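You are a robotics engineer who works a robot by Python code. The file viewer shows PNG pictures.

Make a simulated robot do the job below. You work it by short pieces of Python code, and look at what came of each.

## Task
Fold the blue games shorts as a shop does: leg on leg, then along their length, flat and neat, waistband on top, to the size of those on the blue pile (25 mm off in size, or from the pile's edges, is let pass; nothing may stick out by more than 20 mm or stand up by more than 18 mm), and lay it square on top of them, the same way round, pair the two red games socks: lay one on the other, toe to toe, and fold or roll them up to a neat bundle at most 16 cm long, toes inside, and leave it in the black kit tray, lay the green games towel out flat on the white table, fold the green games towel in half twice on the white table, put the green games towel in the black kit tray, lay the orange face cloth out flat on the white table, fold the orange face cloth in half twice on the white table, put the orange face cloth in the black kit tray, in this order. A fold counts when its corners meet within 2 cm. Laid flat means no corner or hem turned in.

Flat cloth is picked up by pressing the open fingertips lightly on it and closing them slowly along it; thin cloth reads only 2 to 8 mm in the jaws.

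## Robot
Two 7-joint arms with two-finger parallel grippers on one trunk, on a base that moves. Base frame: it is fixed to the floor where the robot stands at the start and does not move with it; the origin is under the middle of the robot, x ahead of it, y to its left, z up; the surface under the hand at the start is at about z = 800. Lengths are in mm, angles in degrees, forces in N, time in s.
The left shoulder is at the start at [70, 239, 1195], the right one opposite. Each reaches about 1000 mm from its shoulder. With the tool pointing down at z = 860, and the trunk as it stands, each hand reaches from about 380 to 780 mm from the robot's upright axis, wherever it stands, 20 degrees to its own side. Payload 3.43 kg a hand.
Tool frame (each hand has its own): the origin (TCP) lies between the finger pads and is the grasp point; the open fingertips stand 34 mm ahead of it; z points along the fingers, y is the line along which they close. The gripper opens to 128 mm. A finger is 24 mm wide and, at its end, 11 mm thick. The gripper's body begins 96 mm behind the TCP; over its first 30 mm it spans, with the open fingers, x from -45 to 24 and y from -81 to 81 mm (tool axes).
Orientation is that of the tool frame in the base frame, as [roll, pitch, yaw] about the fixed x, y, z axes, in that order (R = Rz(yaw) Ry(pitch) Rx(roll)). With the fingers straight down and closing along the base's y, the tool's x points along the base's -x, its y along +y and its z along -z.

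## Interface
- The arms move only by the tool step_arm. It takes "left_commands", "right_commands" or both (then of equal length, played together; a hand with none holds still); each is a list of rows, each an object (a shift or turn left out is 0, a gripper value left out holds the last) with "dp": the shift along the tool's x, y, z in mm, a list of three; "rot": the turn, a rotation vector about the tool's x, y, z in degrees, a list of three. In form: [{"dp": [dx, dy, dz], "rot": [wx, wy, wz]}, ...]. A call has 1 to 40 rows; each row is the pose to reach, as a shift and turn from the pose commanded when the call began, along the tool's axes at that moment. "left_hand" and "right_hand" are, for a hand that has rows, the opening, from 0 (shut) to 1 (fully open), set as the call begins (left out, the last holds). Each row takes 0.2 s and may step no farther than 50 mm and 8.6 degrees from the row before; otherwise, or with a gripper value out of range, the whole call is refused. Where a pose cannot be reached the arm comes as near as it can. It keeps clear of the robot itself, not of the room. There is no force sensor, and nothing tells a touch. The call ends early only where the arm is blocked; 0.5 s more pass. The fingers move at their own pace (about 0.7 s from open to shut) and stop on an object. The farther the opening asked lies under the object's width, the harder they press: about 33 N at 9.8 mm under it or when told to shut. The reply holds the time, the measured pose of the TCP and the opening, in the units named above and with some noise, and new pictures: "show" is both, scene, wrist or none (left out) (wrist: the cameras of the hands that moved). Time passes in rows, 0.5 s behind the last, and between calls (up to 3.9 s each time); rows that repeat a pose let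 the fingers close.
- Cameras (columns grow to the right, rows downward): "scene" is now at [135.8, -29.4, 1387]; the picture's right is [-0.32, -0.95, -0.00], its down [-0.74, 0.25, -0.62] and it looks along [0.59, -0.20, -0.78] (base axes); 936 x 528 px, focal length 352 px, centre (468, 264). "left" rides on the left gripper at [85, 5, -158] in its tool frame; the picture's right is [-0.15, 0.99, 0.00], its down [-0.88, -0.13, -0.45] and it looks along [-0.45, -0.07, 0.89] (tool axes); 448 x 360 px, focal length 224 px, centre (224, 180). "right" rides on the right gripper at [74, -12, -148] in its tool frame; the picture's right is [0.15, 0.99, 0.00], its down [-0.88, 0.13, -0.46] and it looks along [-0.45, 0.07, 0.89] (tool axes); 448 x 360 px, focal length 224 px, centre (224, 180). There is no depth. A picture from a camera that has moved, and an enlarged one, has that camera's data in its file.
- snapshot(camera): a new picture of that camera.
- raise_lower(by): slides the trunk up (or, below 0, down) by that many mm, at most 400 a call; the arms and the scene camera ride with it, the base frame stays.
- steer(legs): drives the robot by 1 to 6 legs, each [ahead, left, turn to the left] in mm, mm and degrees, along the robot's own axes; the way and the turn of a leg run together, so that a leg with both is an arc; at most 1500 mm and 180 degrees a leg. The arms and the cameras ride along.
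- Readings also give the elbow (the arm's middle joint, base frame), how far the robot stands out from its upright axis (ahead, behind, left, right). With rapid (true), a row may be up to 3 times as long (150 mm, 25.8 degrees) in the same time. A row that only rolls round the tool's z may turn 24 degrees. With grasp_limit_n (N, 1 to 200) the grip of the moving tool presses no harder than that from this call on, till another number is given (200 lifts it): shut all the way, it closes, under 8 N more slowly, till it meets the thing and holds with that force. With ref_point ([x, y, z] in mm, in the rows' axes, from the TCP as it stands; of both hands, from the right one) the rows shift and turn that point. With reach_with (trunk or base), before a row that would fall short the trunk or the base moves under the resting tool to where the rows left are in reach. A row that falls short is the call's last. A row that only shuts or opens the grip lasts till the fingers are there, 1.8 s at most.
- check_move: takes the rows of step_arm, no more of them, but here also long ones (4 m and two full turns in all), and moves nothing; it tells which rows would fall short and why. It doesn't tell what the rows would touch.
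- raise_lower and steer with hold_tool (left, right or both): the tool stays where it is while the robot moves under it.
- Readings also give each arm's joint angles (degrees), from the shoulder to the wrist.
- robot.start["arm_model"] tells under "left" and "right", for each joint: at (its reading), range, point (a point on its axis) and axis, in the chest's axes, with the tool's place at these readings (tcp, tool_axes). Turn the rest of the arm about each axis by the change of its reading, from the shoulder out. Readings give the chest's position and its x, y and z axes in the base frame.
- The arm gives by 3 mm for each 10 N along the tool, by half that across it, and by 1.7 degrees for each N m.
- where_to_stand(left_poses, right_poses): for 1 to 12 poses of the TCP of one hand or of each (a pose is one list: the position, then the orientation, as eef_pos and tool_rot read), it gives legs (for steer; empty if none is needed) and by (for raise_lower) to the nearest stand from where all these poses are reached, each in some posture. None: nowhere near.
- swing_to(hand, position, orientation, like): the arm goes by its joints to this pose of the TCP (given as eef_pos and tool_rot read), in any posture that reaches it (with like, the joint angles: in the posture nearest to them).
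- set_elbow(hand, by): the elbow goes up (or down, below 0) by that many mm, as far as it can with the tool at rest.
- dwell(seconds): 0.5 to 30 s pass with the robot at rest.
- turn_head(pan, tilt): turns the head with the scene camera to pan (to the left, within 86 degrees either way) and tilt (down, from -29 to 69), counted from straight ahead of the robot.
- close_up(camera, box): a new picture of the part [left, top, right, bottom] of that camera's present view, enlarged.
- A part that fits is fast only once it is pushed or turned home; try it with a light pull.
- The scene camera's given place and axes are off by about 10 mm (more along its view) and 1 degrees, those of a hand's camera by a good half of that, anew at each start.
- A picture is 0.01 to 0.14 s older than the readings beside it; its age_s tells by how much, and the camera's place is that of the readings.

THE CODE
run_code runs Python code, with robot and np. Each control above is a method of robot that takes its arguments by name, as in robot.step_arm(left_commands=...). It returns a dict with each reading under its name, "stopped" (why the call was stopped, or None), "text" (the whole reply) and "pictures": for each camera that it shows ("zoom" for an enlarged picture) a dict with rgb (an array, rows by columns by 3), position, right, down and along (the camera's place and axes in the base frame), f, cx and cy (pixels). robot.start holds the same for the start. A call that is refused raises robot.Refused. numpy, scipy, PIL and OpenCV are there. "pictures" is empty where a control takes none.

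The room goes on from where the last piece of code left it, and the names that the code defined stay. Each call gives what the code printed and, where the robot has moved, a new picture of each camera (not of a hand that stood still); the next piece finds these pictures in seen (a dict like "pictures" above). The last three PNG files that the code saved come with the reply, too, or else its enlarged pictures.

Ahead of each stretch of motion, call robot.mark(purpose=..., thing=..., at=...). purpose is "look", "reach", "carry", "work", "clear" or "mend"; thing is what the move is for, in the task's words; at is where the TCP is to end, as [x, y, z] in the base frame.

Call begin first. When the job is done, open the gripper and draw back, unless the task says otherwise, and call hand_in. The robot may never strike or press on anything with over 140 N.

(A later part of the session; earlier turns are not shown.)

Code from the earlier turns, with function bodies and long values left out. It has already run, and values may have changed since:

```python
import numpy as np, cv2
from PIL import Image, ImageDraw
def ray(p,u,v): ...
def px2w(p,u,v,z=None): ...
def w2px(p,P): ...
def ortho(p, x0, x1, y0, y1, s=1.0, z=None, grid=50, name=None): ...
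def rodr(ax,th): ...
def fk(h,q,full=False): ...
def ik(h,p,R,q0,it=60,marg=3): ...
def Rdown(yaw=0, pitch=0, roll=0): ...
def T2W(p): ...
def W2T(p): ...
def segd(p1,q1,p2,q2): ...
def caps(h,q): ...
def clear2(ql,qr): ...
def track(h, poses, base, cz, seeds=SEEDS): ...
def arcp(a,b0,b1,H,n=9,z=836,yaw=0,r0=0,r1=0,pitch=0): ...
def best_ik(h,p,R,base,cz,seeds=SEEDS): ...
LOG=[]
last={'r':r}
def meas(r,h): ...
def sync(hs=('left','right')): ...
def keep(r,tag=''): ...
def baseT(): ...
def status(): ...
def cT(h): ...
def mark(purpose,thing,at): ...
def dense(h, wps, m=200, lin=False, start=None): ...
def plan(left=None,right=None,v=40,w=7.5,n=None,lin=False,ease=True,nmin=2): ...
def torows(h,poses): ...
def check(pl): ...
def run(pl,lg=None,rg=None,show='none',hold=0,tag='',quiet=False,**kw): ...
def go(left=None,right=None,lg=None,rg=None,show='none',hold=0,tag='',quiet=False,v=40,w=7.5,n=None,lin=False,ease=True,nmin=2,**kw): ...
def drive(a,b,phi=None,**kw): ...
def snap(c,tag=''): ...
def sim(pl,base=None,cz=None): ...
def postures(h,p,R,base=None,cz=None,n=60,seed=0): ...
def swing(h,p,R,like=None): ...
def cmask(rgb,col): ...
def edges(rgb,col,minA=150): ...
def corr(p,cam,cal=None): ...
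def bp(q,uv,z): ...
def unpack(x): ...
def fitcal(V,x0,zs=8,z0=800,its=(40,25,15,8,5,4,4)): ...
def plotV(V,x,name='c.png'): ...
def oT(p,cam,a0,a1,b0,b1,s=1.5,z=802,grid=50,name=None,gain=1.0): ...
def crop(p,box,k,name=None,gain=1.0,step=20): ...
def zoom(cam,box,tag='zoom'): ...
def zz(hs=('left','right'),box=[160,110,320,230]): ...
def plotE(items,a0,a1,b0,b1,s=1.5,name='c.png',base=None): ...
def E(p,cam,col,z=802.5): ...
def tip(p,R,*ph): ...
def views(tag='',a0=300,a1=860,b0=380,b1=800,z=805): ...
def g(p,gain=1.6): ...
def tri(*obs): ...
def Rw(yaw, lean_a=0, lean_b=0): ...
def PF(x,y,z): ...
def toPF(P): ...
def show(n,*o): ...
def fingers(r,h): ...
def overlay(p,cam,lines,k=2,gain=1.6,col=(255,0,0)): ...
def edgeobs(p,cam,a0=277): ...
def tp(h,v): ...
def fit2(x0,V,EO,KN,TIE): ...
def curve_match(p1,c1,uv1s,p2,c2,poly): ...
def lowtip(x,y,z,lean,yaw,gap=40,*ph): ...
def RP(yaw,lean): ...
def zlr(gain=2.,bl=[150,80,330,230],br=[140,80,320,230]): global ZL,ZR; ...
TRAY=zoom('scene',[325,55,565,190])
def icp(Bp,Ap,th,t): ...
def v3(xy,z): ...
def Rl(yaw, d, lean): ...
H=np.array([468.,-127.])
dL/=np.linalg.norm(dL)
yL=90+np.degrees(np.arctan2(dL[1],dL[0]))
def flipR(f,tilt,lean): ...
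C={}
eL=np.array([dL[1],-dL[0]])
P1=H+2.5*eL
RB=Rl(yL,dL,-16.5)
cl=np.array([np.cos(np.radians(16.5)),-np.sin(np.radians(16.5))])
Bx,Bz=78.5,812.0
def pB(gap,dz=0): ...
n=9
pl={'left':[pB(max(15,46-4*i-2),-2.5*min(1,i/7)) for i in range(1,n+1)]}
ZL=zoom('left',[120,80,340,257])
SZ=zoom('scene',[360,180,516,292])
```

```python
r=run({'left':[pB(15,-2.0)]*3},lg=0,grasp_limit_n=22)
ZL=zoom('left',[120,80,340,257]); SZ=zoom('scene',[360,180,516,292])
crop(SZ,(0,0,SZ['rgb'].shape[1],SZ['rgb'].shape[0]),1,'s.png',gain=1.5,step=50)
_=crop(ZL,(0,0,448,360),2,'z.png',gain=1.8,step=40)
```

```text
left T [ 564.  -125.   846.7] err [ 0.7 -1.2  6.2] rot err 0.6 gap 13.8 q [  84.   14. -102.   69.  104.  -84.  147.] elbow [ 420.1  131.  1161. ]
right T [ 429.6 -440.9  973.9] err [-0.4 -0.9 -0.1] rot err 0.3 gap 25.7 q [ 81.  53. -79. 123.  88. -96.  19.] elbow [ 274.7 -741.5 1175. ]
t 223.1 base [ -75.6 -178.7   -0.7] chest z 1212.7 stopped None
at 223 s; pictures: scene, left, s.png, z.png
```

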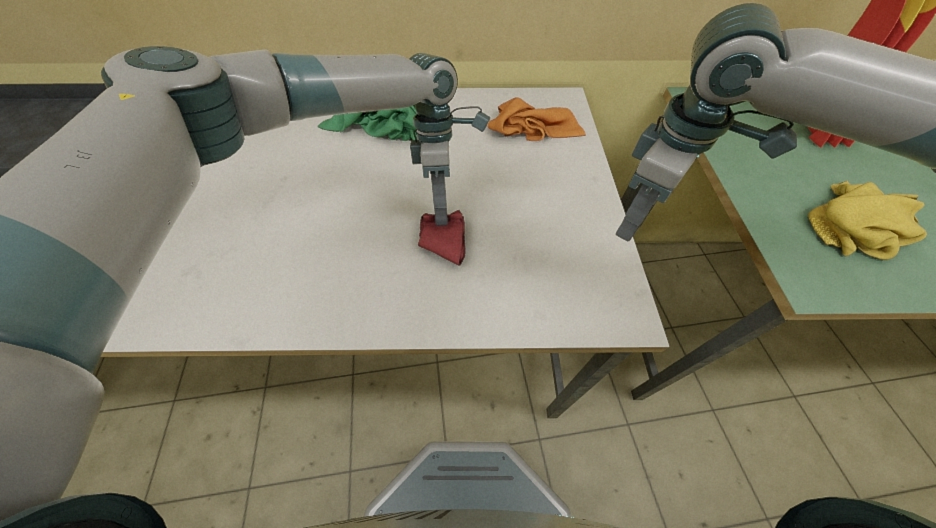

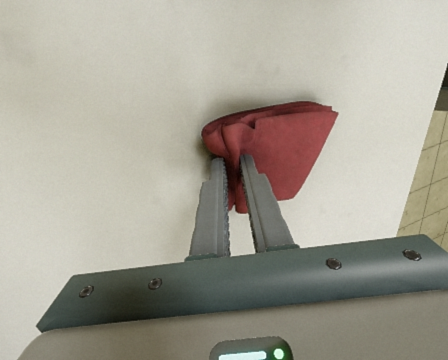

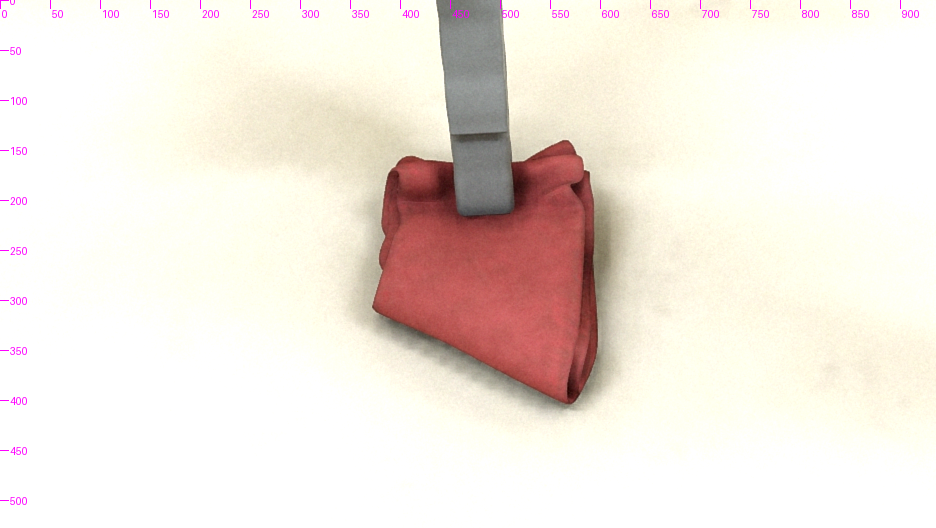

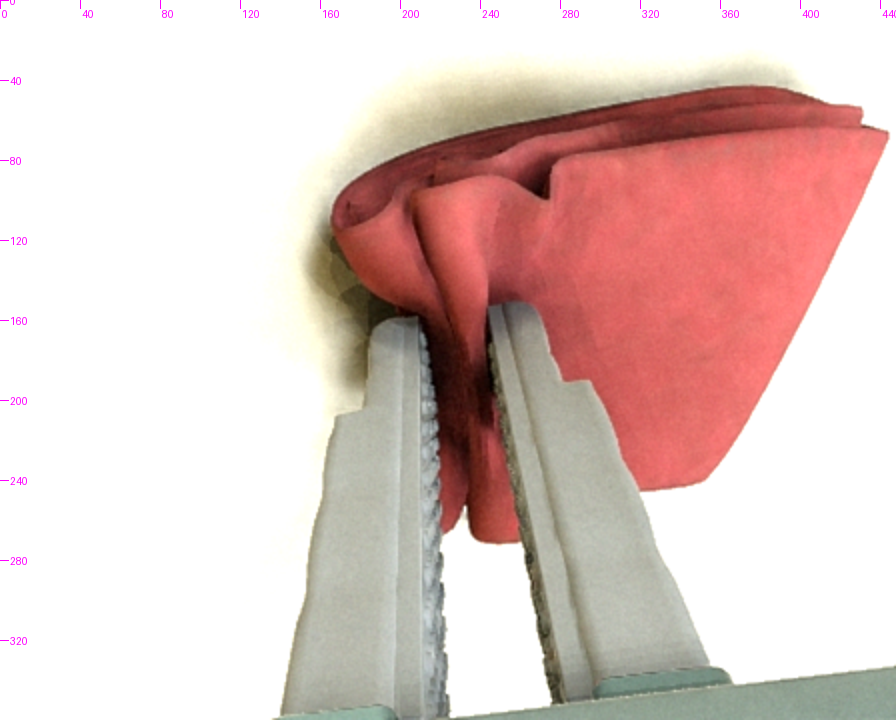

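```python
mark('carry','red games socks bundle',[800,1110,860])
r=go(left=[tip(v3(P1+82*dL,830),Rl(yL,dL,-13)),tip(v3(P1+68*dL,862),Rl(yL,dL,-6))],v=20)
ZL=zoom('left',[120,80,340,257]); SZ=zoom('scene',[360,170,516,282])
crop(SZ,(0,0,SZ['rgb'].shape[1],SZ['rgb'].shape[0]),1,'s.png',gain=1.5,step=50)
_=crop(ZL,(0,0,448,360),2,'z.png',gain=1.8,step=40)
crop(TRAY,(0,0,TRAY['rgb'].shape[1],TRAY['rgb'].shape[0]),1,'t.png',gain=2.2,step=50); print(corr(TRAY,'scene')['position'])
```

```text
left T [ 540.7 -125.5  895.7] err [ 1.1 -0.3 -0.1] rot err 0.3 gap 11.3 q [  90.   20. -103.   88.   96.  -79.  161.] elbow [ 413.8  172.  1209. ]
right T [ 430.2 -441.   973.8] err [ 0.2 -1.  -0.2] rot err 0.2 gap 25.7 q [ 81.  53. -79. 123.  87. -96.  19.] elbow [ 274.7 -741.5 1177. ]
t 224.9 base [ -75.6 -178.7   -0.7] chest z 1214.5 stopped None
[  34.5  843.8 1385.7]
at 225 s; pictures: scene, left, s.png, z.png, t.png
```

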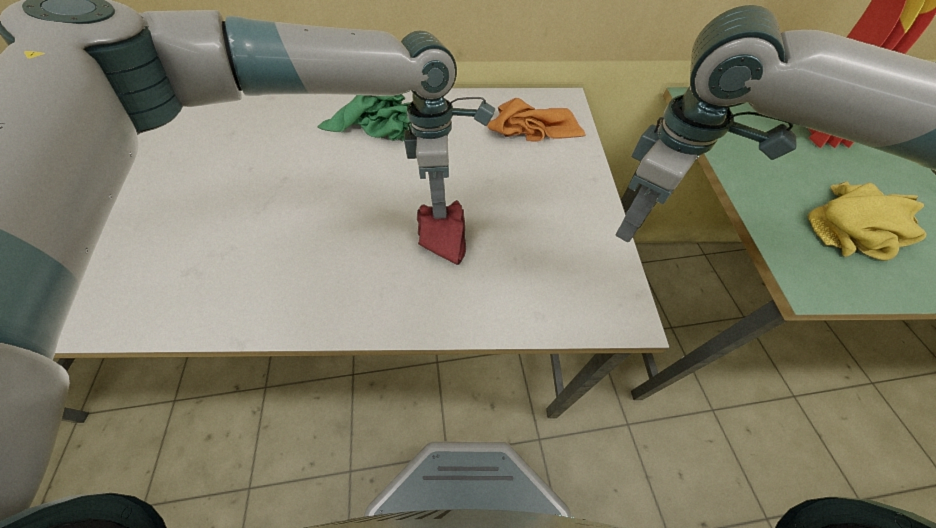

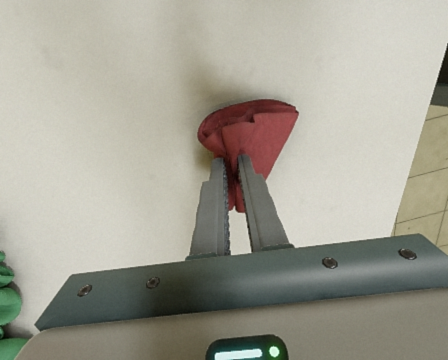

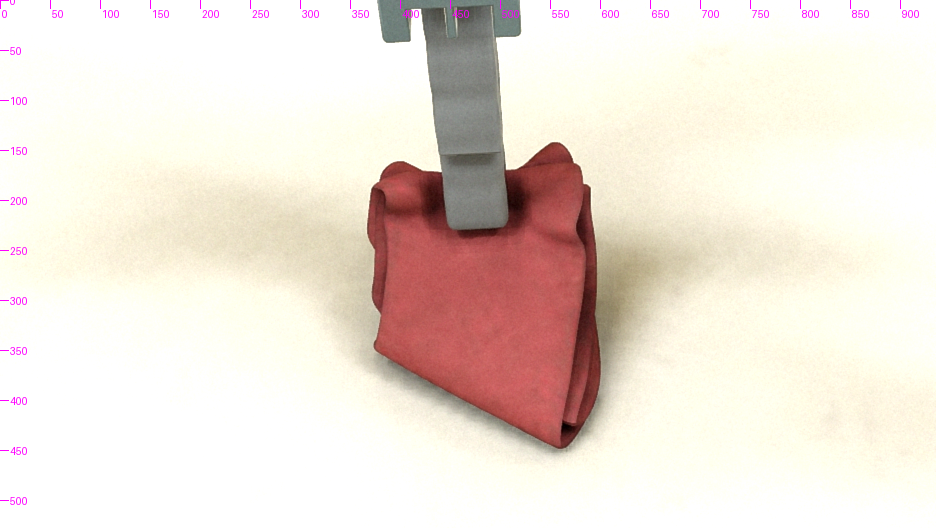

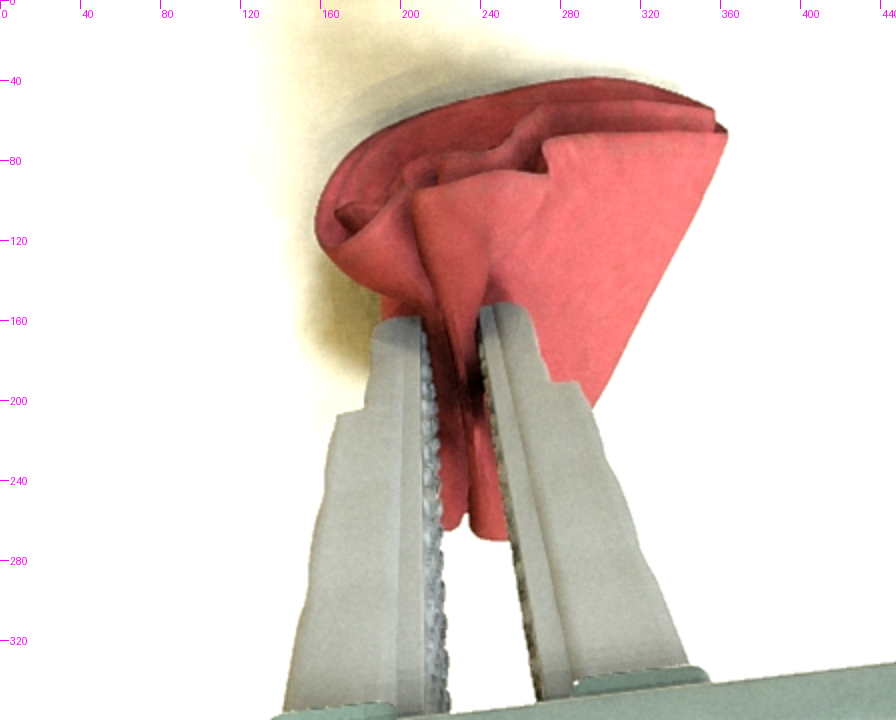

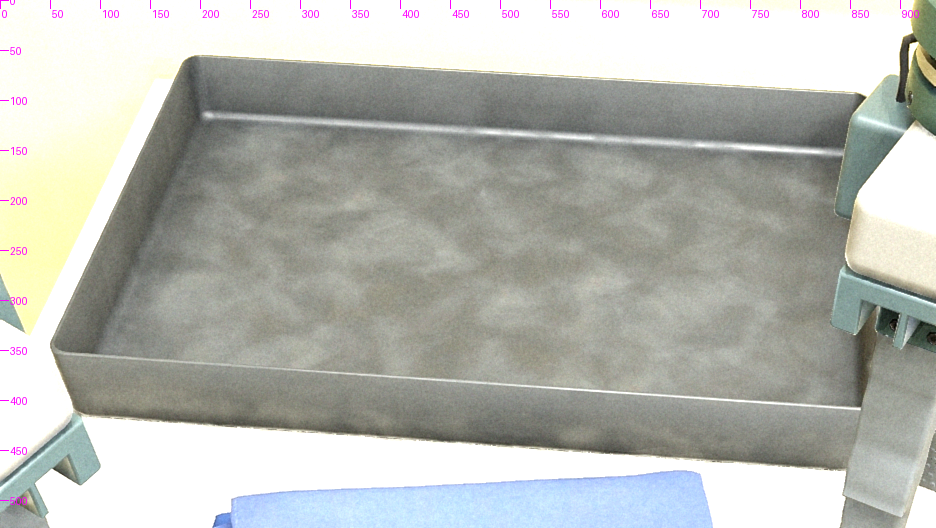

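```python
q=corr(TRAY,'scene')
print('near bottom',bp(q,np.array([[80,413.],[460,442],[845,468]]),800))
print('far floor',bp(q,np.array([[205,116.],[520,134],[835,152]]),804))
for z in (850,860,870):
    print(z,'near top',bp(q,np.array([[55,352.],[460,381],[858,408]]),z)[:,:2].round().tolist(),'far top',bp(q,np.array([[190,56.],[520,74],[860,94]]),z)[:,:2].round().tolist())
print('left floor',bp(q,np.array([[203,118.],[105,340]]),804))
S0=[l for l in LOG if l['cam']=='scene' and l['p']['rgb'].shape[1]==936 and abs(l['p']['f']-352)<2]
print(len(S0)); 
S=seen['scene']; q=corr(S,'scene'); 
S_=LOG[-1]
for l in S0[-12:]: print(l['tag'],corr(l['p'],'scene')['position'].round())
```

```text
near bottom [[ 687.4 1217.7  800. ]
 [ 687.5  975.4  800. ]
 [ 690.6  737.7  800. ]]
far floor [[1019.7 1220.8  804. ]
 [1022.3  979.5  804. ]
 [1024.8  744.1  804. ]]
850 near top [[683.0, 1217.0], [684.0, 972.0], [686.0, 739.0]] far top [[1018.0, 1222.0], [1021.0, 978.0], [1022.0, 734.0]]
860 near top [[671.0, 1210.0], [672.0, 970.0], [674.0, 741.0]] far top [[1000.0, 1215.0], [1002.0, 976.0], [1003.0, 736.0]]
870 near top [[659.0, 1203.0], [659.0, 967.0], [661.0, 743.0]] far top [[981.0, 1208.0], [984.0, 973.0], [985.0, 738.0]]
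left floor [[1016.8 1221.6  804. ]
 [ 753.8 1220.1  804. ]]
68
j1 [  32.  844. 1386.]
j2 [  33.  844. 1386.]
j3 [  35.  844. 1386.]
k1 [  35.  844. 1386.]
drive [  71. -177. 1386.]
so0 [  71. -179. 1386.]
so1 [  71. -179. 1386.]
so2 [  72. -178. 1385.]
so3 [  72. -176. 1386.]
so4 [  72. -176. 1386.]
so5 [  71. -176. 1386.]
 [  71. -176. 1386.]
at 225 s; pictures: none, as the robot has not moved
```

```python
A=np.array([1.,0]); B_=np.array([0,1.])
w_=[tip([520,-110,925],Rdown(80),0.18),tip([525,0,985],Rl(10,A,4),0.55),tip([545,160,1000],Rl(-90,A,15),1.0)]
pl=plan(left=w_,v=45,w=8.3); print(len(pl['left'])); sim(pl); c_=check(pl)
qe=track('left',pl['left'],baseT(),1213,[last['r']['left_joint angles']])[1][-1]
for base in [(50,760,0),(40,700,0)]:
    ps=[tip([670,base[1]+340,1000],Rl(-90,A,15)),tip([850,1150,980],Rl(-90,A,28)),tip([945,1160,925],Rl(-90,A,30)),tip([920,1160,875],Rl(-90,A,30)),tip([890,1160,826],Rl(-90,A,30))]
    e_,qs=track('left',ps,base,1213,[qe]); print(base,e_); print(np.round(qs))
```

```text
29
left ik err 0.5 q end [ 103.   58. -101.  111.   85.  -79.  -36.]
clear [172.  314.1]
left hand would fall short: row 28, 29 (row 28: joint 3, 7 at its end (1 is at the shoulder); short by 3.0 mm and 128.0 degrees; another posture of the arm reaches the last pose; with reach_with the robot looks for a place from which the rows are in reach)
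(50, 760, 0) 0.38478371820870144
[[ 103.   57. -100.  110.   85.  -79.  -37.]
 [  96.   49.  -99.   81.   78.  -63.  -53.]
 [  88.   36.  -97.   53.   83.  -54.  -69.]
 [  85.   39.  -99.   60.   79.  -50.  -63.]
 [  82.   42. -101.   67.   74.  -46.  -56.]]
(40, 700, 0) 0.31453090353578067
[[ 103.   57. -100.  108.   85.  -79.  -38.]
 [  95.   51.  -99.   74.   82.  -61.  -63.]
 [  87.   35.  -95.   41.   90.  -54.  -83.]
 [  84.   40.  -97.   50.   86.  -49.  -76.]
 [  81.   43. -100.   58.   82.  -45.  -70.]]
at 225 s; pictures: scene
```

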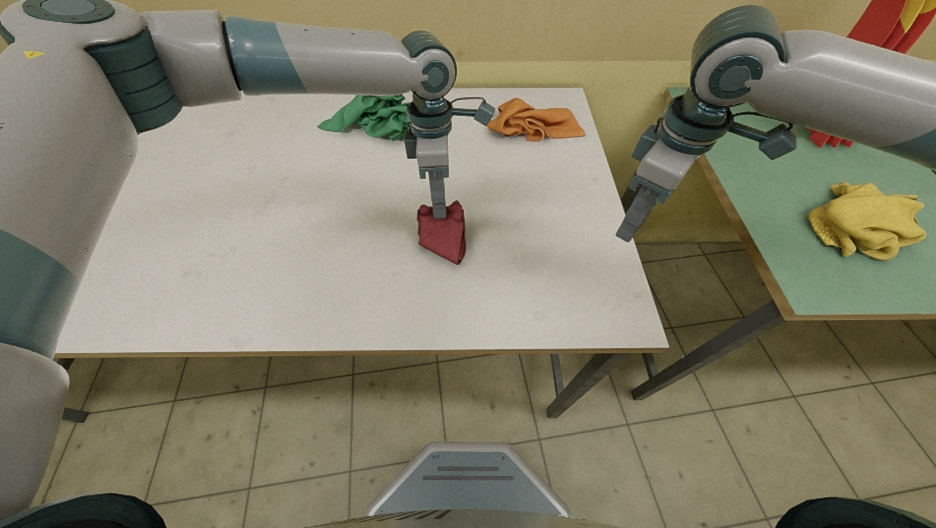

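```python
w_=[tip([520,-112,925],Rdown(84),0.2),tip([525,-10,985],Rl(35,A,4),0.58),tip([535,140,1000],Rl(-30,A,12),1.0)]
pl=plan(left=w_,v=45,w=8.3); print(len(pl['left'])); sim(pl); c_=check(pl)
if 'every row' in c_['text']:
    r=run(pl)
    S=snap('scene'); ZL=zoom('left',[120,80,340,257]); _=crop(ZL,(0,0,448,360),2,'z.png',gain=1.8,step=40)
    if r['left_finger_gap']>8:
        r=drive(40,720,0)
        SZ=zoom('scene',[100,60,460,263]); _=crop(SZ,(0,0,SZ['rgb'].shape[1],SZ['rgb'].shape[0]),1,'s.png',gain=1.8,step=50)
```

```text
21
left ik err 0.5 q end [ 103.   56. -100.  111.   87.  -81.   26.]
clear [173.  314.1]
every row is in reach
left T [ 528.4  139.4 1033.8] err [ 0.5 -0.6  0.5] rot err 0.4 gap 10.0 q [103.  57. -99. 113.  87. -83.  27.] elbow [ 259.8  398.8 1268. ]
right T [ 430.2 -439.9  973.9] err [ 0.2  0.1 -0.1] rot err 0.2 gap 25.7 q [ 81.  53. -79. 123.  88. -96.  19.] elbow [ 274.7 -741.5 1176. ]
t 229.8 base [ -75.5 -178.6   -0.7] chest z 1212.9 stopped None
left T [ 629.3 1037.  1033.4] err [0. 0. 0.] rot err 0.0 gap 10.0 q [103.  57. -99. 112.  87. -83.  26.] elbow [ 355.  1290.4 1268. ]
right T [542.6 455.5 973.9] err [0. 0. 0.] rot err 0.0 gap 25.7 q [ 81.  53. -79. 123.  88. -96.  19.] elbow [ 392.8  150.5 1176. ]
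t 235.4 base [ 34.7 708.5   0.5] chest z 1212.9 stopped None
at 236 s; pictures: scene, right, left, z.png, s.png
```

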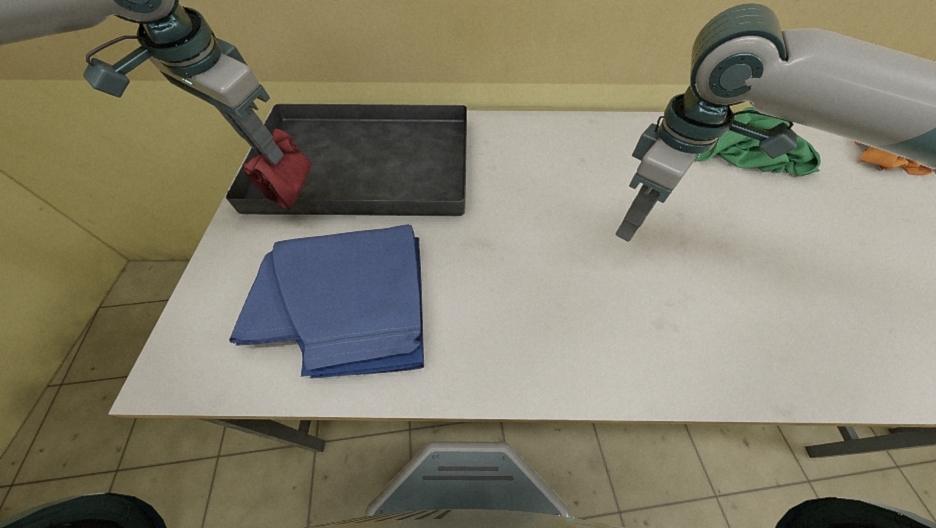

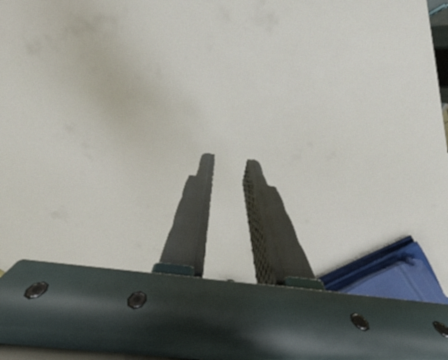

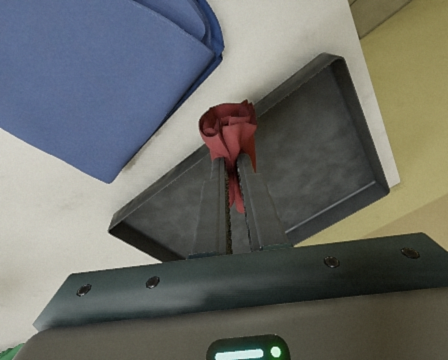

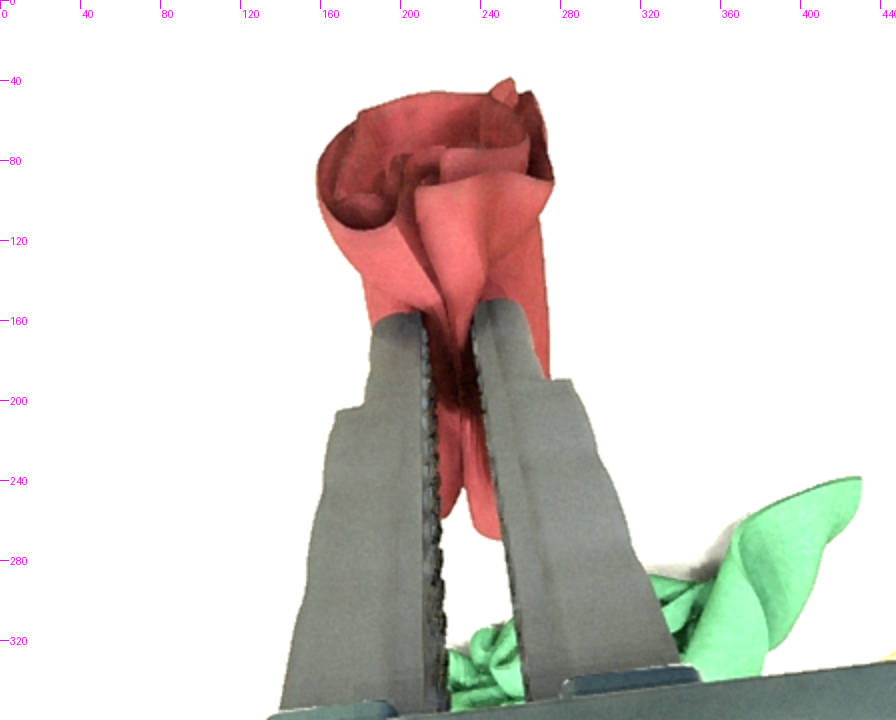

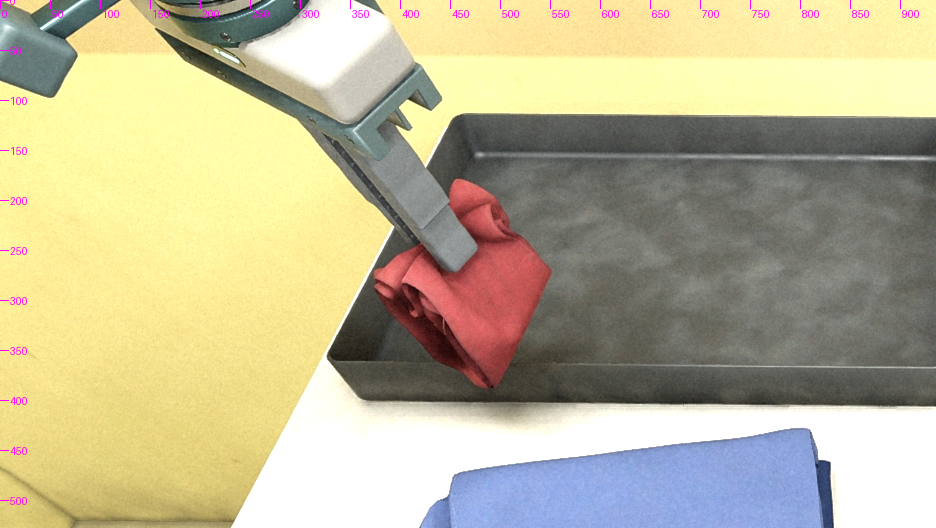

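```python
S=seen['scene']; q=corr(S,'scene')
print('tray top corners',bp(q,np.array([[227,198.],[465,201],[467,106],[274,104.5]]),848).round())
print('room corner',bp(q,np.array([[129,260.],[60,385],[0,495]]),0).round())
R30=Rl(-90,A,30)
w_=[tip([790,1115,995],Rl(-62,A,22),0.33),tip([925,1150,940],Rl(-90,A,29),0.66),tip([922,1152,885],R30,0.8),tip([900,1152,848],R30,0.91),tip([885,1152,829],R30,1.0)]
pl=plan(left=w_,v=45,w=8); print(len(pl['left'])); sim(pl); c_=check(pl)
```

```text
tray top corners [[ 688. 1219.  848.]
 [ 688.  724.  848.]
 [1022.  726.  848.]
 [1019. 1227.  848.]]
room corner [[1084. 2328.    0.]
 [ 507. 2277.    0.]
 [ 155. 2243.    0.]]
16
left ik err 0.5 q end [  81.   42. -100.   59.   80.  -45.  -67.]
clear [338.9 314.4]
every row is in reach
at 236 s; pictures: scene
```

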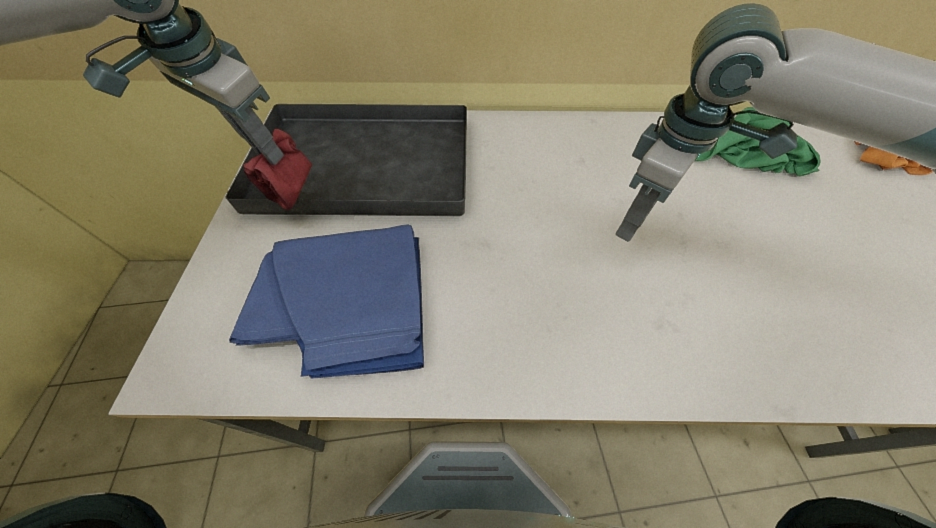

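```python
R32=Rl(-90,A,32)
w_=[tip([810,1112,995],Rl(-62,A,23)),tip([945,1148,945],Rl(-88,A,31)),tip([962,1152,912],R32),tip([930,1152,890],R32),tip([897,1152,858],R32),tip([880,1152,829],R32)]
w_=[w+(ph,) for w,ph in zip(w_,[0.3,0.55,0.66,0.77,0.89,1.0])]
pl=plan(left=w_,v=45,w=8); print(len(pl['left'])); sim(pl); c_=check(pl)
if 'every row' in c_['text']:
    mark('carry','red games socks bundle',pl['left'][-1][0])
    r=run(pl)
    SZ=zoom('scene',[220,80,400,182]); _=crop(SZ,(0,0,SZ['rgb'].shape[1],SZ['rgb'].shape[0]),1,'s.png',gain=2,step=50)
    ZL=zoom('left',[90,60,370,285]); _=crop(ZL,(0,0,448,360),2,'z.png',gain=1.8,step=40)
```

```text
17
left ik err 0.4 q end [  81.   44. -101.   63.   77.  -43.  -63.]
clear [338.9 314.4]
every row is in reach
left T [ 862.1 1151.6  858.5] err [ 0.1 -0.4  0.7] rot err 0.3 gap 9.2 q [  82.   45. -101.   66.   76.  -43.  -61.] elbow [ 419.2 1232.6 1161. ]
right T [542.4 455.  973.9] err [-0.2 -0.4  0. ] rot err 0.0 gap 25.7 q [ 81.  53. -79. 123.  88. -96.  19.] elbow [ 392.8  150.5 1176. ]
t 240.1 base [ 34.7 708.5   0.5] chest z 1212.9 stopped None
at 240 s; pictures: scene, left, s.png, z.png
```

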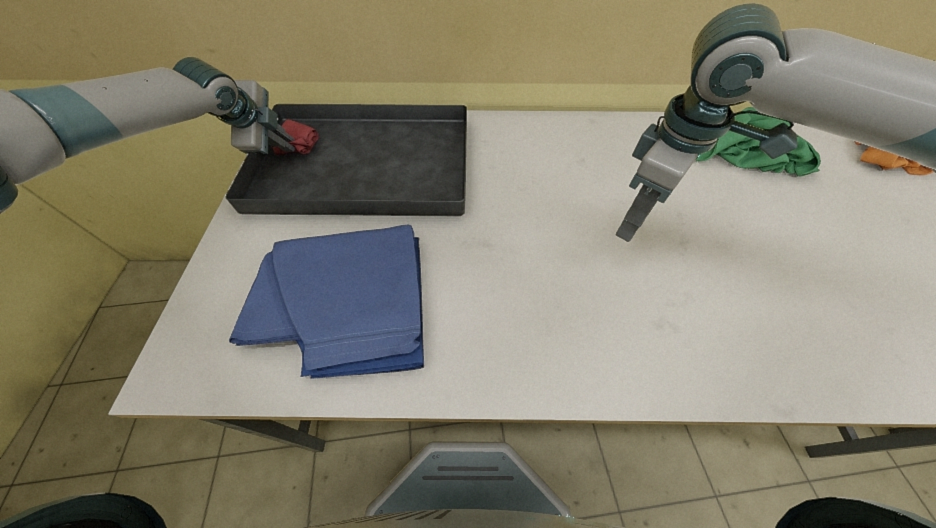

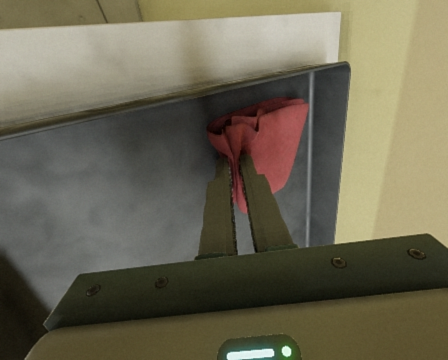

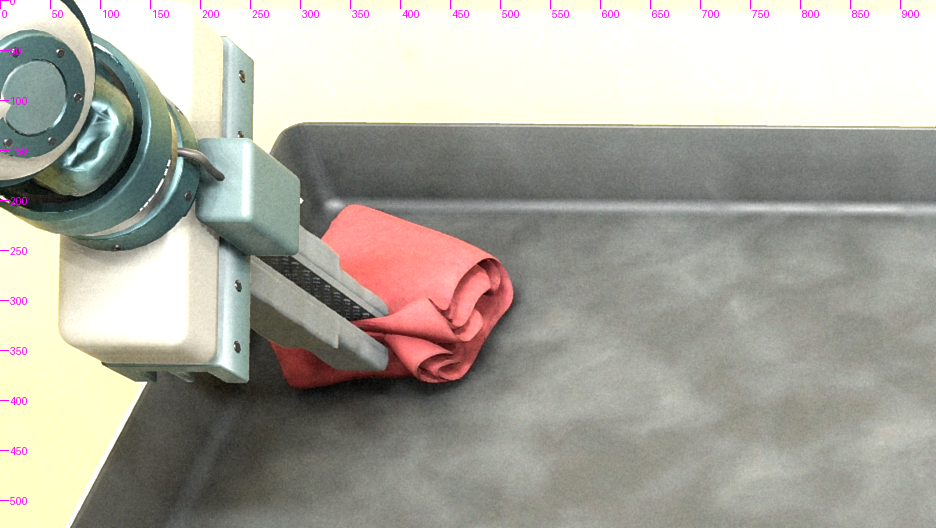

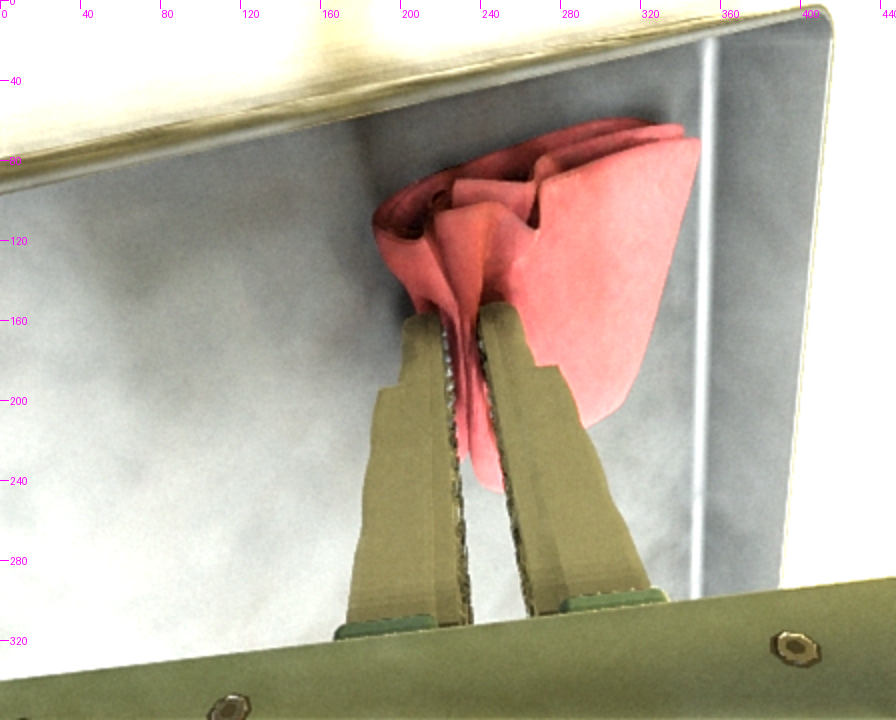

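```python
mark('clear','red games socks bundle',tip([830,1150,900],R32)[0])
r=go(left=[tip([879,1152,829.5],R32,0.3),tip([858,1152,850],R32,0.62),tip([830,1150,900],R32,1.0)],n=7,lg=36)
SZ=zoom('scene',[250,90,370,158]); _=crop(SZ,(0,0,SZ['rgb'].shape[1],SZ['rgb'].shape[0]),1,'s.png',gain=2,step=50)
ZL=zoom('left',[150,60,350,221]); _=crop(ZL,(0,0,448,360),2,'z.png',gain=1.3,step=40)
```

```text
left T [ 811.8 1148.7  929.2] err [-0.2 -1.3  0.4] rot err 0.3 gap 36.2 q [  88.   54. -100.   83.   71.  -51.  -53.] elbow [ 376.  1277.9 1198. ]
right T [542.5 455.2 973.9] err [-0.1 -0.3  0. ] rot err 0.1 gap 25.7 q [ 81.  53. -79. 123.  88. -96.  19.] elbow [ 392.8  150.5 1176. ]
t 242.5 base [ 34.7 708.5   0.5] chest z 1212.9 stopped None
at 242 s; pictures: scene, left, s.png, z.png
```

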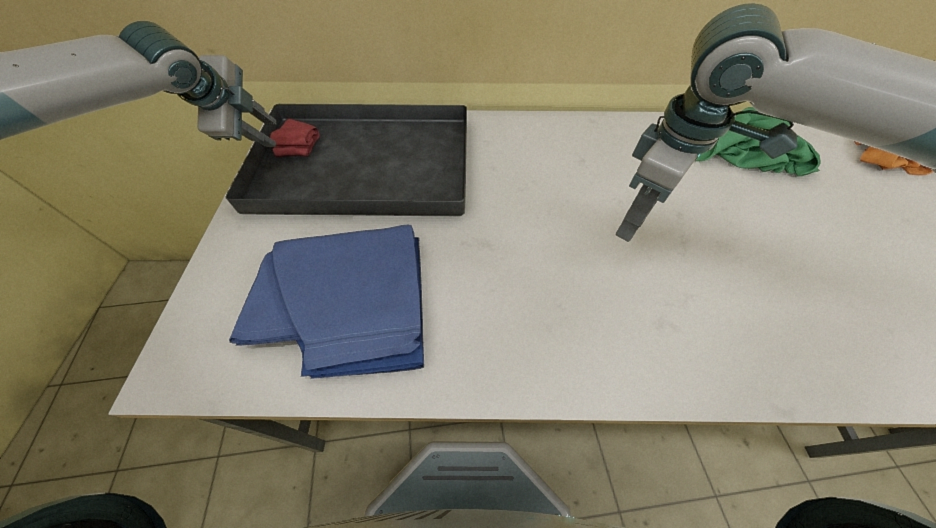

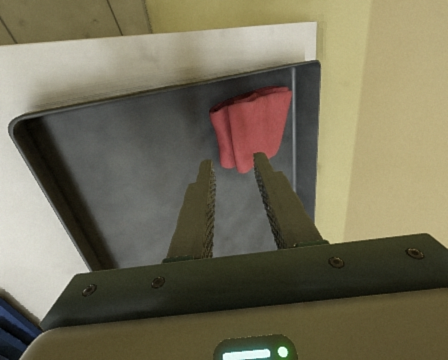

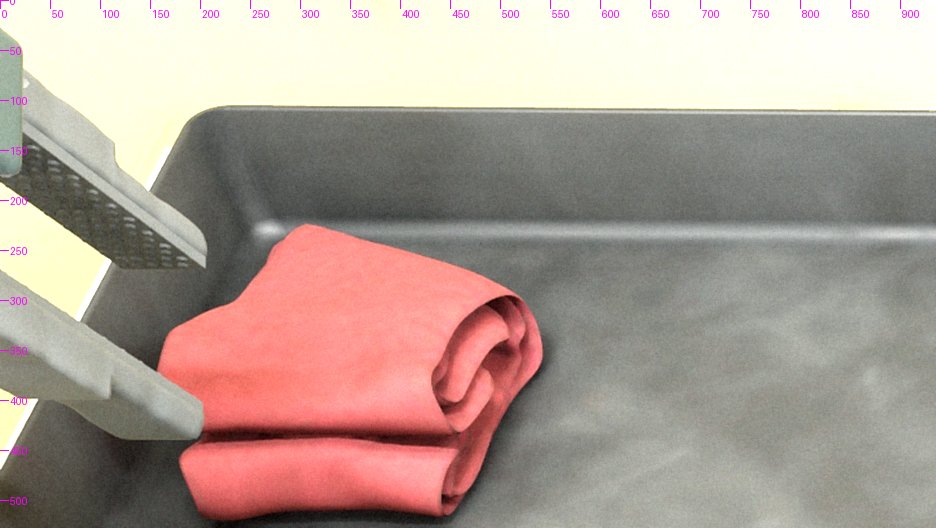

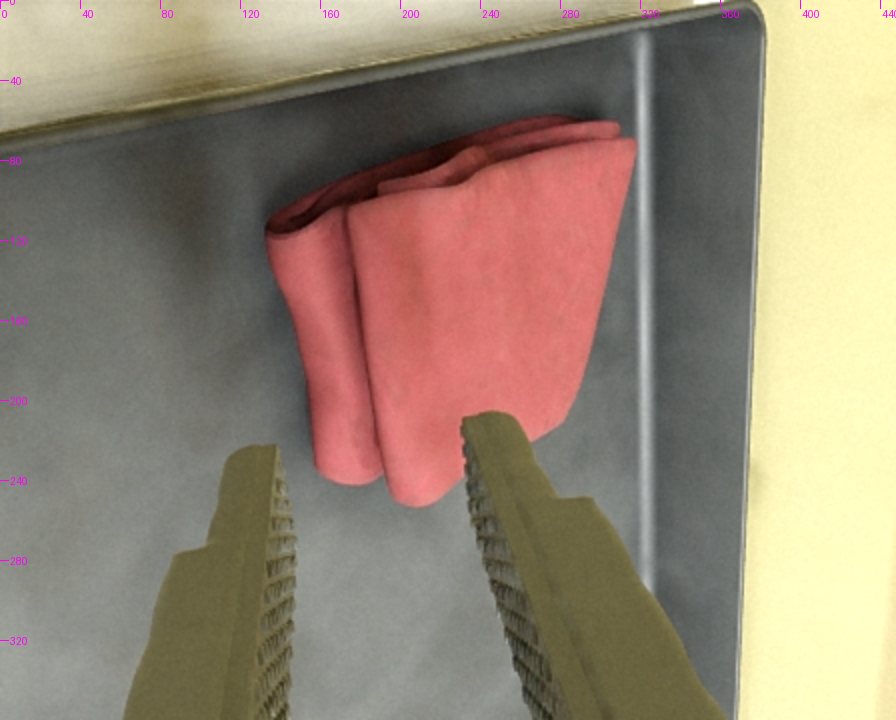

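```python
C={}
for nm,us,ul in [('hinge out',(305,226),(317,70)),('roll out',(183,457),(135,117)),('roll in',(446,508),(160,234)),('hinge in',(505,296),(281,210))]:
    C[nm],e_=tri((SZ,'scene',us),(ZL,'left',ul)); print(nm,C[nm],round(e_,1))
print(np.linalg.norm(C['hinge out'][:2]-C['roll in'][:2]),np.linalg.norm(C['hinge out'][:2]-C['roll out'][:2]))
# earlier pictures that show the green towel well
cands=[]
for i,l in enumerate(LOG):
    p=l['p']
    try:
        m=cmask(p['rgb'],'green'); q=corr(p,l['cam'])
        uv=w2px(q,np.array([930,50,820.]))
        if 0<uv[0]<p['rgb'].shape[1] and 0<uv[1]<p['rgb'].shape[0] and m.sum()>1500: cands.append((i,l['cam'],l['tag'],int(m.sum()),q['position'].round().tolist(),round(p['f'])))
    except Exception as ex: pass
for c_ in cands: print(c_)
```

```text
hinge out [ 989.8 1189.4  824.4] 1.3
roll out [ 856.3 1187.3  831.6] 6.3
roll in [ 866.4 1114.5  810.2] 1.3
hinge in [ 947.6 1109.2  829.7] 0.3
144.37237538676766 133.52187549543314
(0, 'scene', 'start', 4056, [146.0, 30.0, 1375.0], 352)
(1, 'right', 'start', 1844, [493.0, -313.0, 1288.0], 224)
(2, 'left', 'start', 5884, [535.0, 315.0, 1267.0], 224)
(3, 'scene', 'pan28', 9365, [114.0, 103.0, 1386.0], 352)
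(4, 'scene', 'drive', 10183, [146.0, 235.0, 1386.0], 352)
(5, 'scene', 'hov1', 6334, [146.0, 234.0, 1386.0], 352)
(7, 'scene', 'hov2', 6449, [147.0, 237.0, 1387.0], 352)
(9, 'right', 'hov2', 8884, [733.0, 260.0, 1094.0], 224)
(11, 'scene', 'head', 4327, [162.0, 197.0, 1368.0], 352)
(12, 'scene', 'down', 6654, [162.0, 197.0, 1369.0], 352)
(13, 'right', 'down', 6191, [718.0, 246.0, 983.0], 224)
(21, 'scene', 'lift1', 6646, [162.0, 198.0, 1370.0], 352)
(22, 'right', 'lift1', 7369, [719.0, 309.0, 1084.0], 224)
(25, 'scene', 'drive', 6351, [160.0, 401.0, 1370.0], 352)
(27, 'scene', 'drive', 8903, [163.0, 529.0, 1371.0], 352)
(33, 'scene', '', 8882, [163.0, 529.0, 1371.0], 352)
(39, 'scene', 'lay1', 8855, [162.0, 529.0, 1370.0], 352)
(43, 'scene', 'lay2', 1566, [161.0, 531.0, 1376.0], 352)
(44, 'right', 'lay2', 3550, [715.0, 655.0, 988.0], 224)
(46, 'scene', '', 1562, [161.0, 531.0, 1376.0], 352)
(68, 'scene', 'sw2', 5535, [162.0, 530.0, 1375.0], 352)
(71, 'scene', '', 5544, [162.0, 530.0, 1375.0], 352)
(76, 'scene', 'pat', 5564, [162.0, 530.0, 1375.0], 352)
(83, 'scene', 'drive', 5819, [207.0, 547.0, 1375.0], 352)
(84, 'scene', 'head', 5348, [207.0, 541.0, 1375.0], 352)
(85, 'scene', 'square', 5351, [207.0, 541.0, 1375.0], 352)
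(86, 'scene', 'hovw', 1530, [209.0, 541.0, 1375.0], 352)
(102, 'scene', 'w3', 3155, [209.0, 541.0, 1375.0], 352)
(108, 'scene', 'w4', 5355, [208.0, 541.0, 1376.0], 352)
(114, 'scene', 'drive', 4054, [5.0, 542.0, 1375.0], 352)
(115, 'scene', 'w5', 4054, [4.0, 542.0, 1376.0], 352)
(118, 'scene', 'w6', 4038, [3.0, 542.0, 1376.0], 352)
(139, 'scene', 'f2', 4021, [5.0, 542.0, 1380.0], 352)
(142, 'scene', 'zoom', 14683, [5.0, 542.0, 1380.0], 776)
(143, 'scene', 'drive', 6048, [83.0, 859.0, 1380.0], 352)
(147, 'scene', 'f4', 4617, [85.0, 857.0, 1380.0], 352)
(154, 'scene', 'f5', 2166, [84.0, 857.0, 1380.0], 352)
(158, 'scene', 'f6', 1656, [84.0, 857.0, 1382.0], 352)
(161, 'scene', 'drive', 1715, [-60.0, 843.0, 1381.0], 352)
(171, 'scene', 's0', 4663, [-62.0, 843.0, 1382.0], 352)
(176, 'scene', 's1', 4669, [-62.0, 843.0, 1382.0], 352)
(198, 'scene', 's5', 1780, [-59.0, 843.0, 1382.0], 352)
(204, 'scene', 's6', 2470, [-61.0, 843.0, 1380.0], 352)
(220, 'scene', 'i0', 4756, [32.0, 844.0, 1381.0], 352)
(225, 'scene', 'i1', 4774, [32.0, 843.0, 1381.0], 352)
(238, 'scene', 'j0', 4307, [30.0, 843.0, 1387.0], 352)
(243, 'scene', 'j1', 4606, [32.0, 844.0, 1386.0], 352)
(249, 'scene', 'j2', 4650, [33.0, 844.0, 1386.0], 352)
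(257, 'scene', 'k1', 3595, [35.0, 844.0, 1386.0], 352)
(267, 'scene', 'drive', 3805, [71.0, -177.0, 1386.0], 352)
(268, 'scene', 'so0', 2799, [71.0, -179.0, 1386.0], 352)
(273, 'scene', 'so1', 2316, [71.0, -179.0, 1386.0], 352)
(279, 'right', 'so2', 4652, [606.0, -283.0, 1097.0], 224)
(282, 'scene', 'so3', 3238, [72.0, -176.0, 1386.0], 352)
(287, 'scene', 'so4', 3227, [72.0, -176.0, 1386.0], 352)
(292, 'scene', 'so5', 3337, [71.0, -176.0, 1386.0], 352)
(296, 'scene', '', 3334, [71.0, -176.0, 1386.0], 352)
(324, 'scene', '', 3836, [71.0, -178.0, 1386.0], 352)
(325, 'left', 'zoom', 6322, [429.0, 184.0, 1172.0], 455)
(326, 'scene', 'drive', 3258, [178.0, 710.0, 1385.0], 352)
at 242 s; pictures: none, as the robot has not moved
```

```python
def around(p,cam,P,rad,k=None,out=600,gain=1.6):
    q=corr(p,cam); uv=w2px(q,np.array(P,float)); d=np.linalg.norm(np.array(P)-q['position']); rr=int(rad*p['f']/d)
    Hh,W=p['rgb'].shape[:2]
    box=(max(0,int(uv[0]-rr)),max(0,int(uv[1]-rr*.8)),min(W,int(uv[0]+rr)),min(Hh,int(uv[1]+rr*.8)))
    k=max(1,int(out/(box[2]-box[0]))); return crop(p,box,k,gain=gain,step=20)
def tile(ims,name,cols=3):
    h=max(i.shape[0] for i in ims); w=max(i.shape[1] for i in ims); rows=-(-len(ims)//cols)
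    T=np.zeros((h*rows,w*cols,3),np.uint8)
    for j,i in enumerate(ims): T[(j//cols)*h:(j//cols)*h+i.shape[0],(j%cols)*w:(j%cols)*w+i.shape[1]]=i
    Image.fromarray(T).save(name)
ims=[around(LOG[i]['p'],LOG[i]['cam'],[945,55,820],230,out=700) for i in (2,9,22,3,279,324)]
tile(ims,'t.png')
GZ=zoom('scene',[690,100,846,188]); _=crop(GZ,(0,0,936,528),1,'s.png',gain=1.7,step=50)
```

```text
at 242 s; pictures: s.png
```

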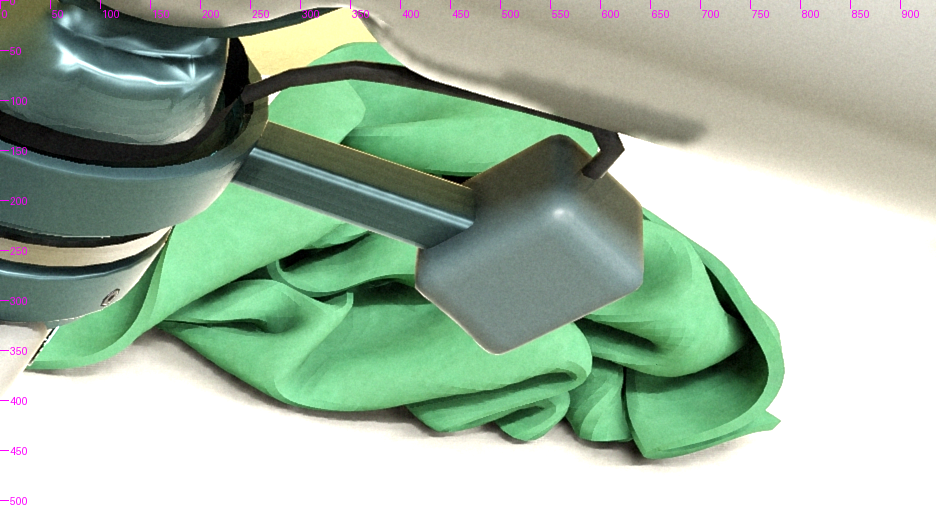

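```python
import os
print(os.getcwd(),[i.shape for i in ims],os.path.getsize('t.png'))
def tile(ims,name,cols=3,w=620,h=500):
    rows=-(-len(ims)//cols); T=np.zeros((h*rows,w*cols,3),np.uint8)
    for j,i in enumerate(ims):
        s=min(w/i.shape[1],h/i.shape[0]); i=cv2.resize(i,None,fx=s,fy=s,interpolation=cv2.INTER_AREA if s<1 else cv2.INTER_CUBIC)[:h,:w]
        T[(j//cols)*h:(j//cols)*h+i.shape[0],(j%cols)*w:(j%cols)*w+i.shape[1]]=i
    Image.fromarray(T).save(name)
tile(ims[:3],'t1.png'); tile(ims[3:],'t2.png')
```

```text
/workdir/runs/start0 [(492, 600, 3), (609, 576, 3), (764, 580, 3), (512, 640, 3), (1192, 688, 3), (484, 608, 3)] 1405658
at 242 s; pictures: t1.png, t2.png
```

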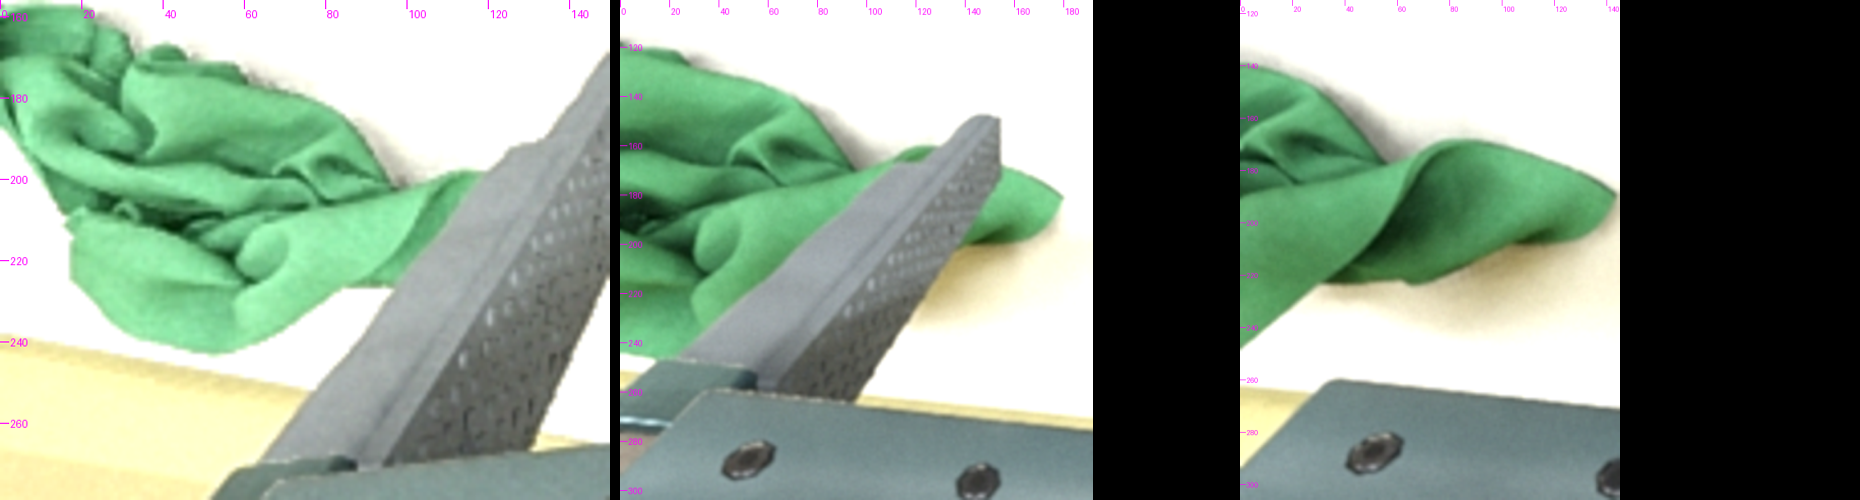

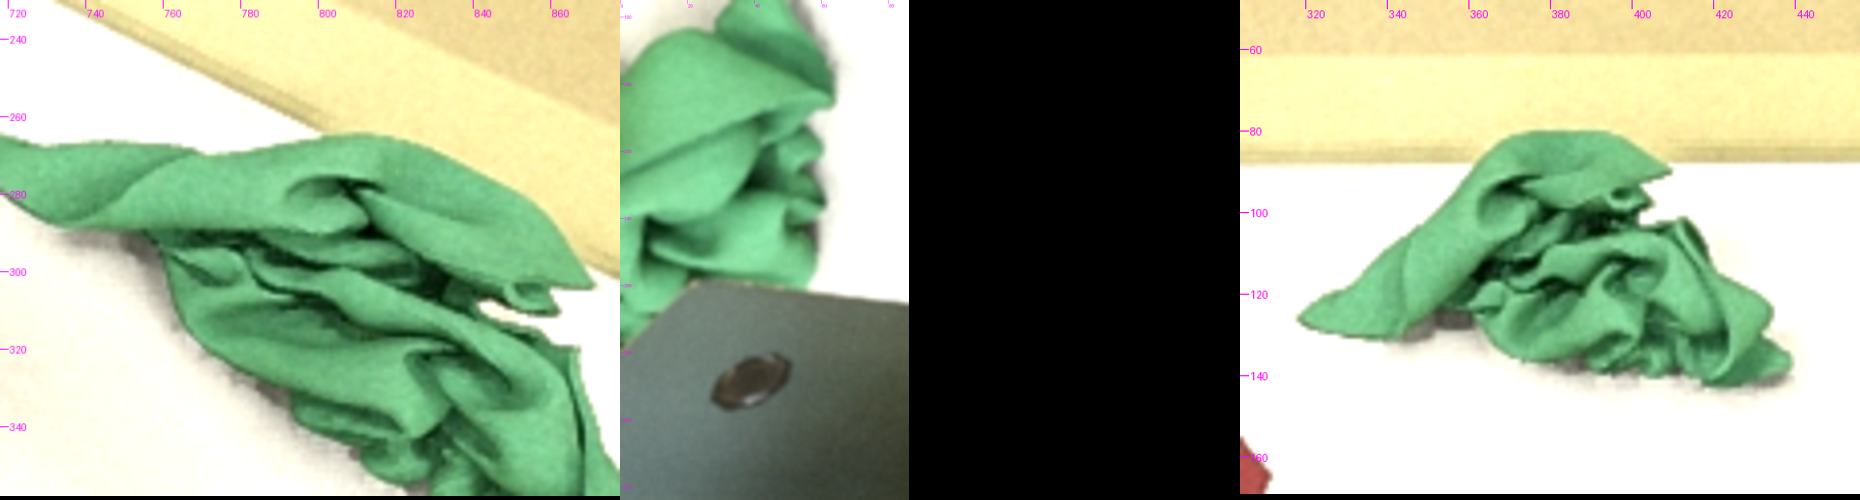

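```python
a0,b0,_=baseT()
wl=[tip([760,1110,975],Rl(-70,A,28),0.35),tip([a0+570,b0+280,1010],Rl(-20,A,25),1.0)]
wr=[tip([a0+570,b0-280,1010],Rl(20,A,25))]
pl=plan(left=wl,right=wr,v=45,w=8); print(len(pl['left'])); sim(pl); c_=check(pl)
if 'every row' in c_['text']:
    mark('reach','green games towel',[620,330,1040])
    r=run(pl,lg=40,rg=40,quiet=True)
    r=drive(50,55,0)
    GZ=zoom('scene',[380,80,556,179]); _=crop(GZ,(0,0,936,528),2,'s.png',gain=1.7,step=50)
```

```text
12
left ik err 0.3 q end [ 97.  58. -91. 129.  72. -83.  52.]
right ik err 0.4 q end [ 83.  59. -74. 130.  70. -92.  49.]
clear [338.9 323.2]
every row is in reach
left T [ 609.6  325.6 1041.1] err [0. 0. 0.] rot err 0.0 gap 40.2 q [ 98.  58. -92. 130.  72. -83.  53.] elbow [ 373.4  637.  1249. ]
right T [ 601.8 -234.5 1040.4] err [0. 0. 0.] rot err 0.0 gap 39.7 q [ 83.  59. -73. 131.  70. -92.  50.] elbow [ 365.8 -538.6 1192. ]
t 249.8 base [51.5 50.4  0. ] chest z 1213.2 stopped None
at 250 s; pictures: scene, right, left, s.png
```

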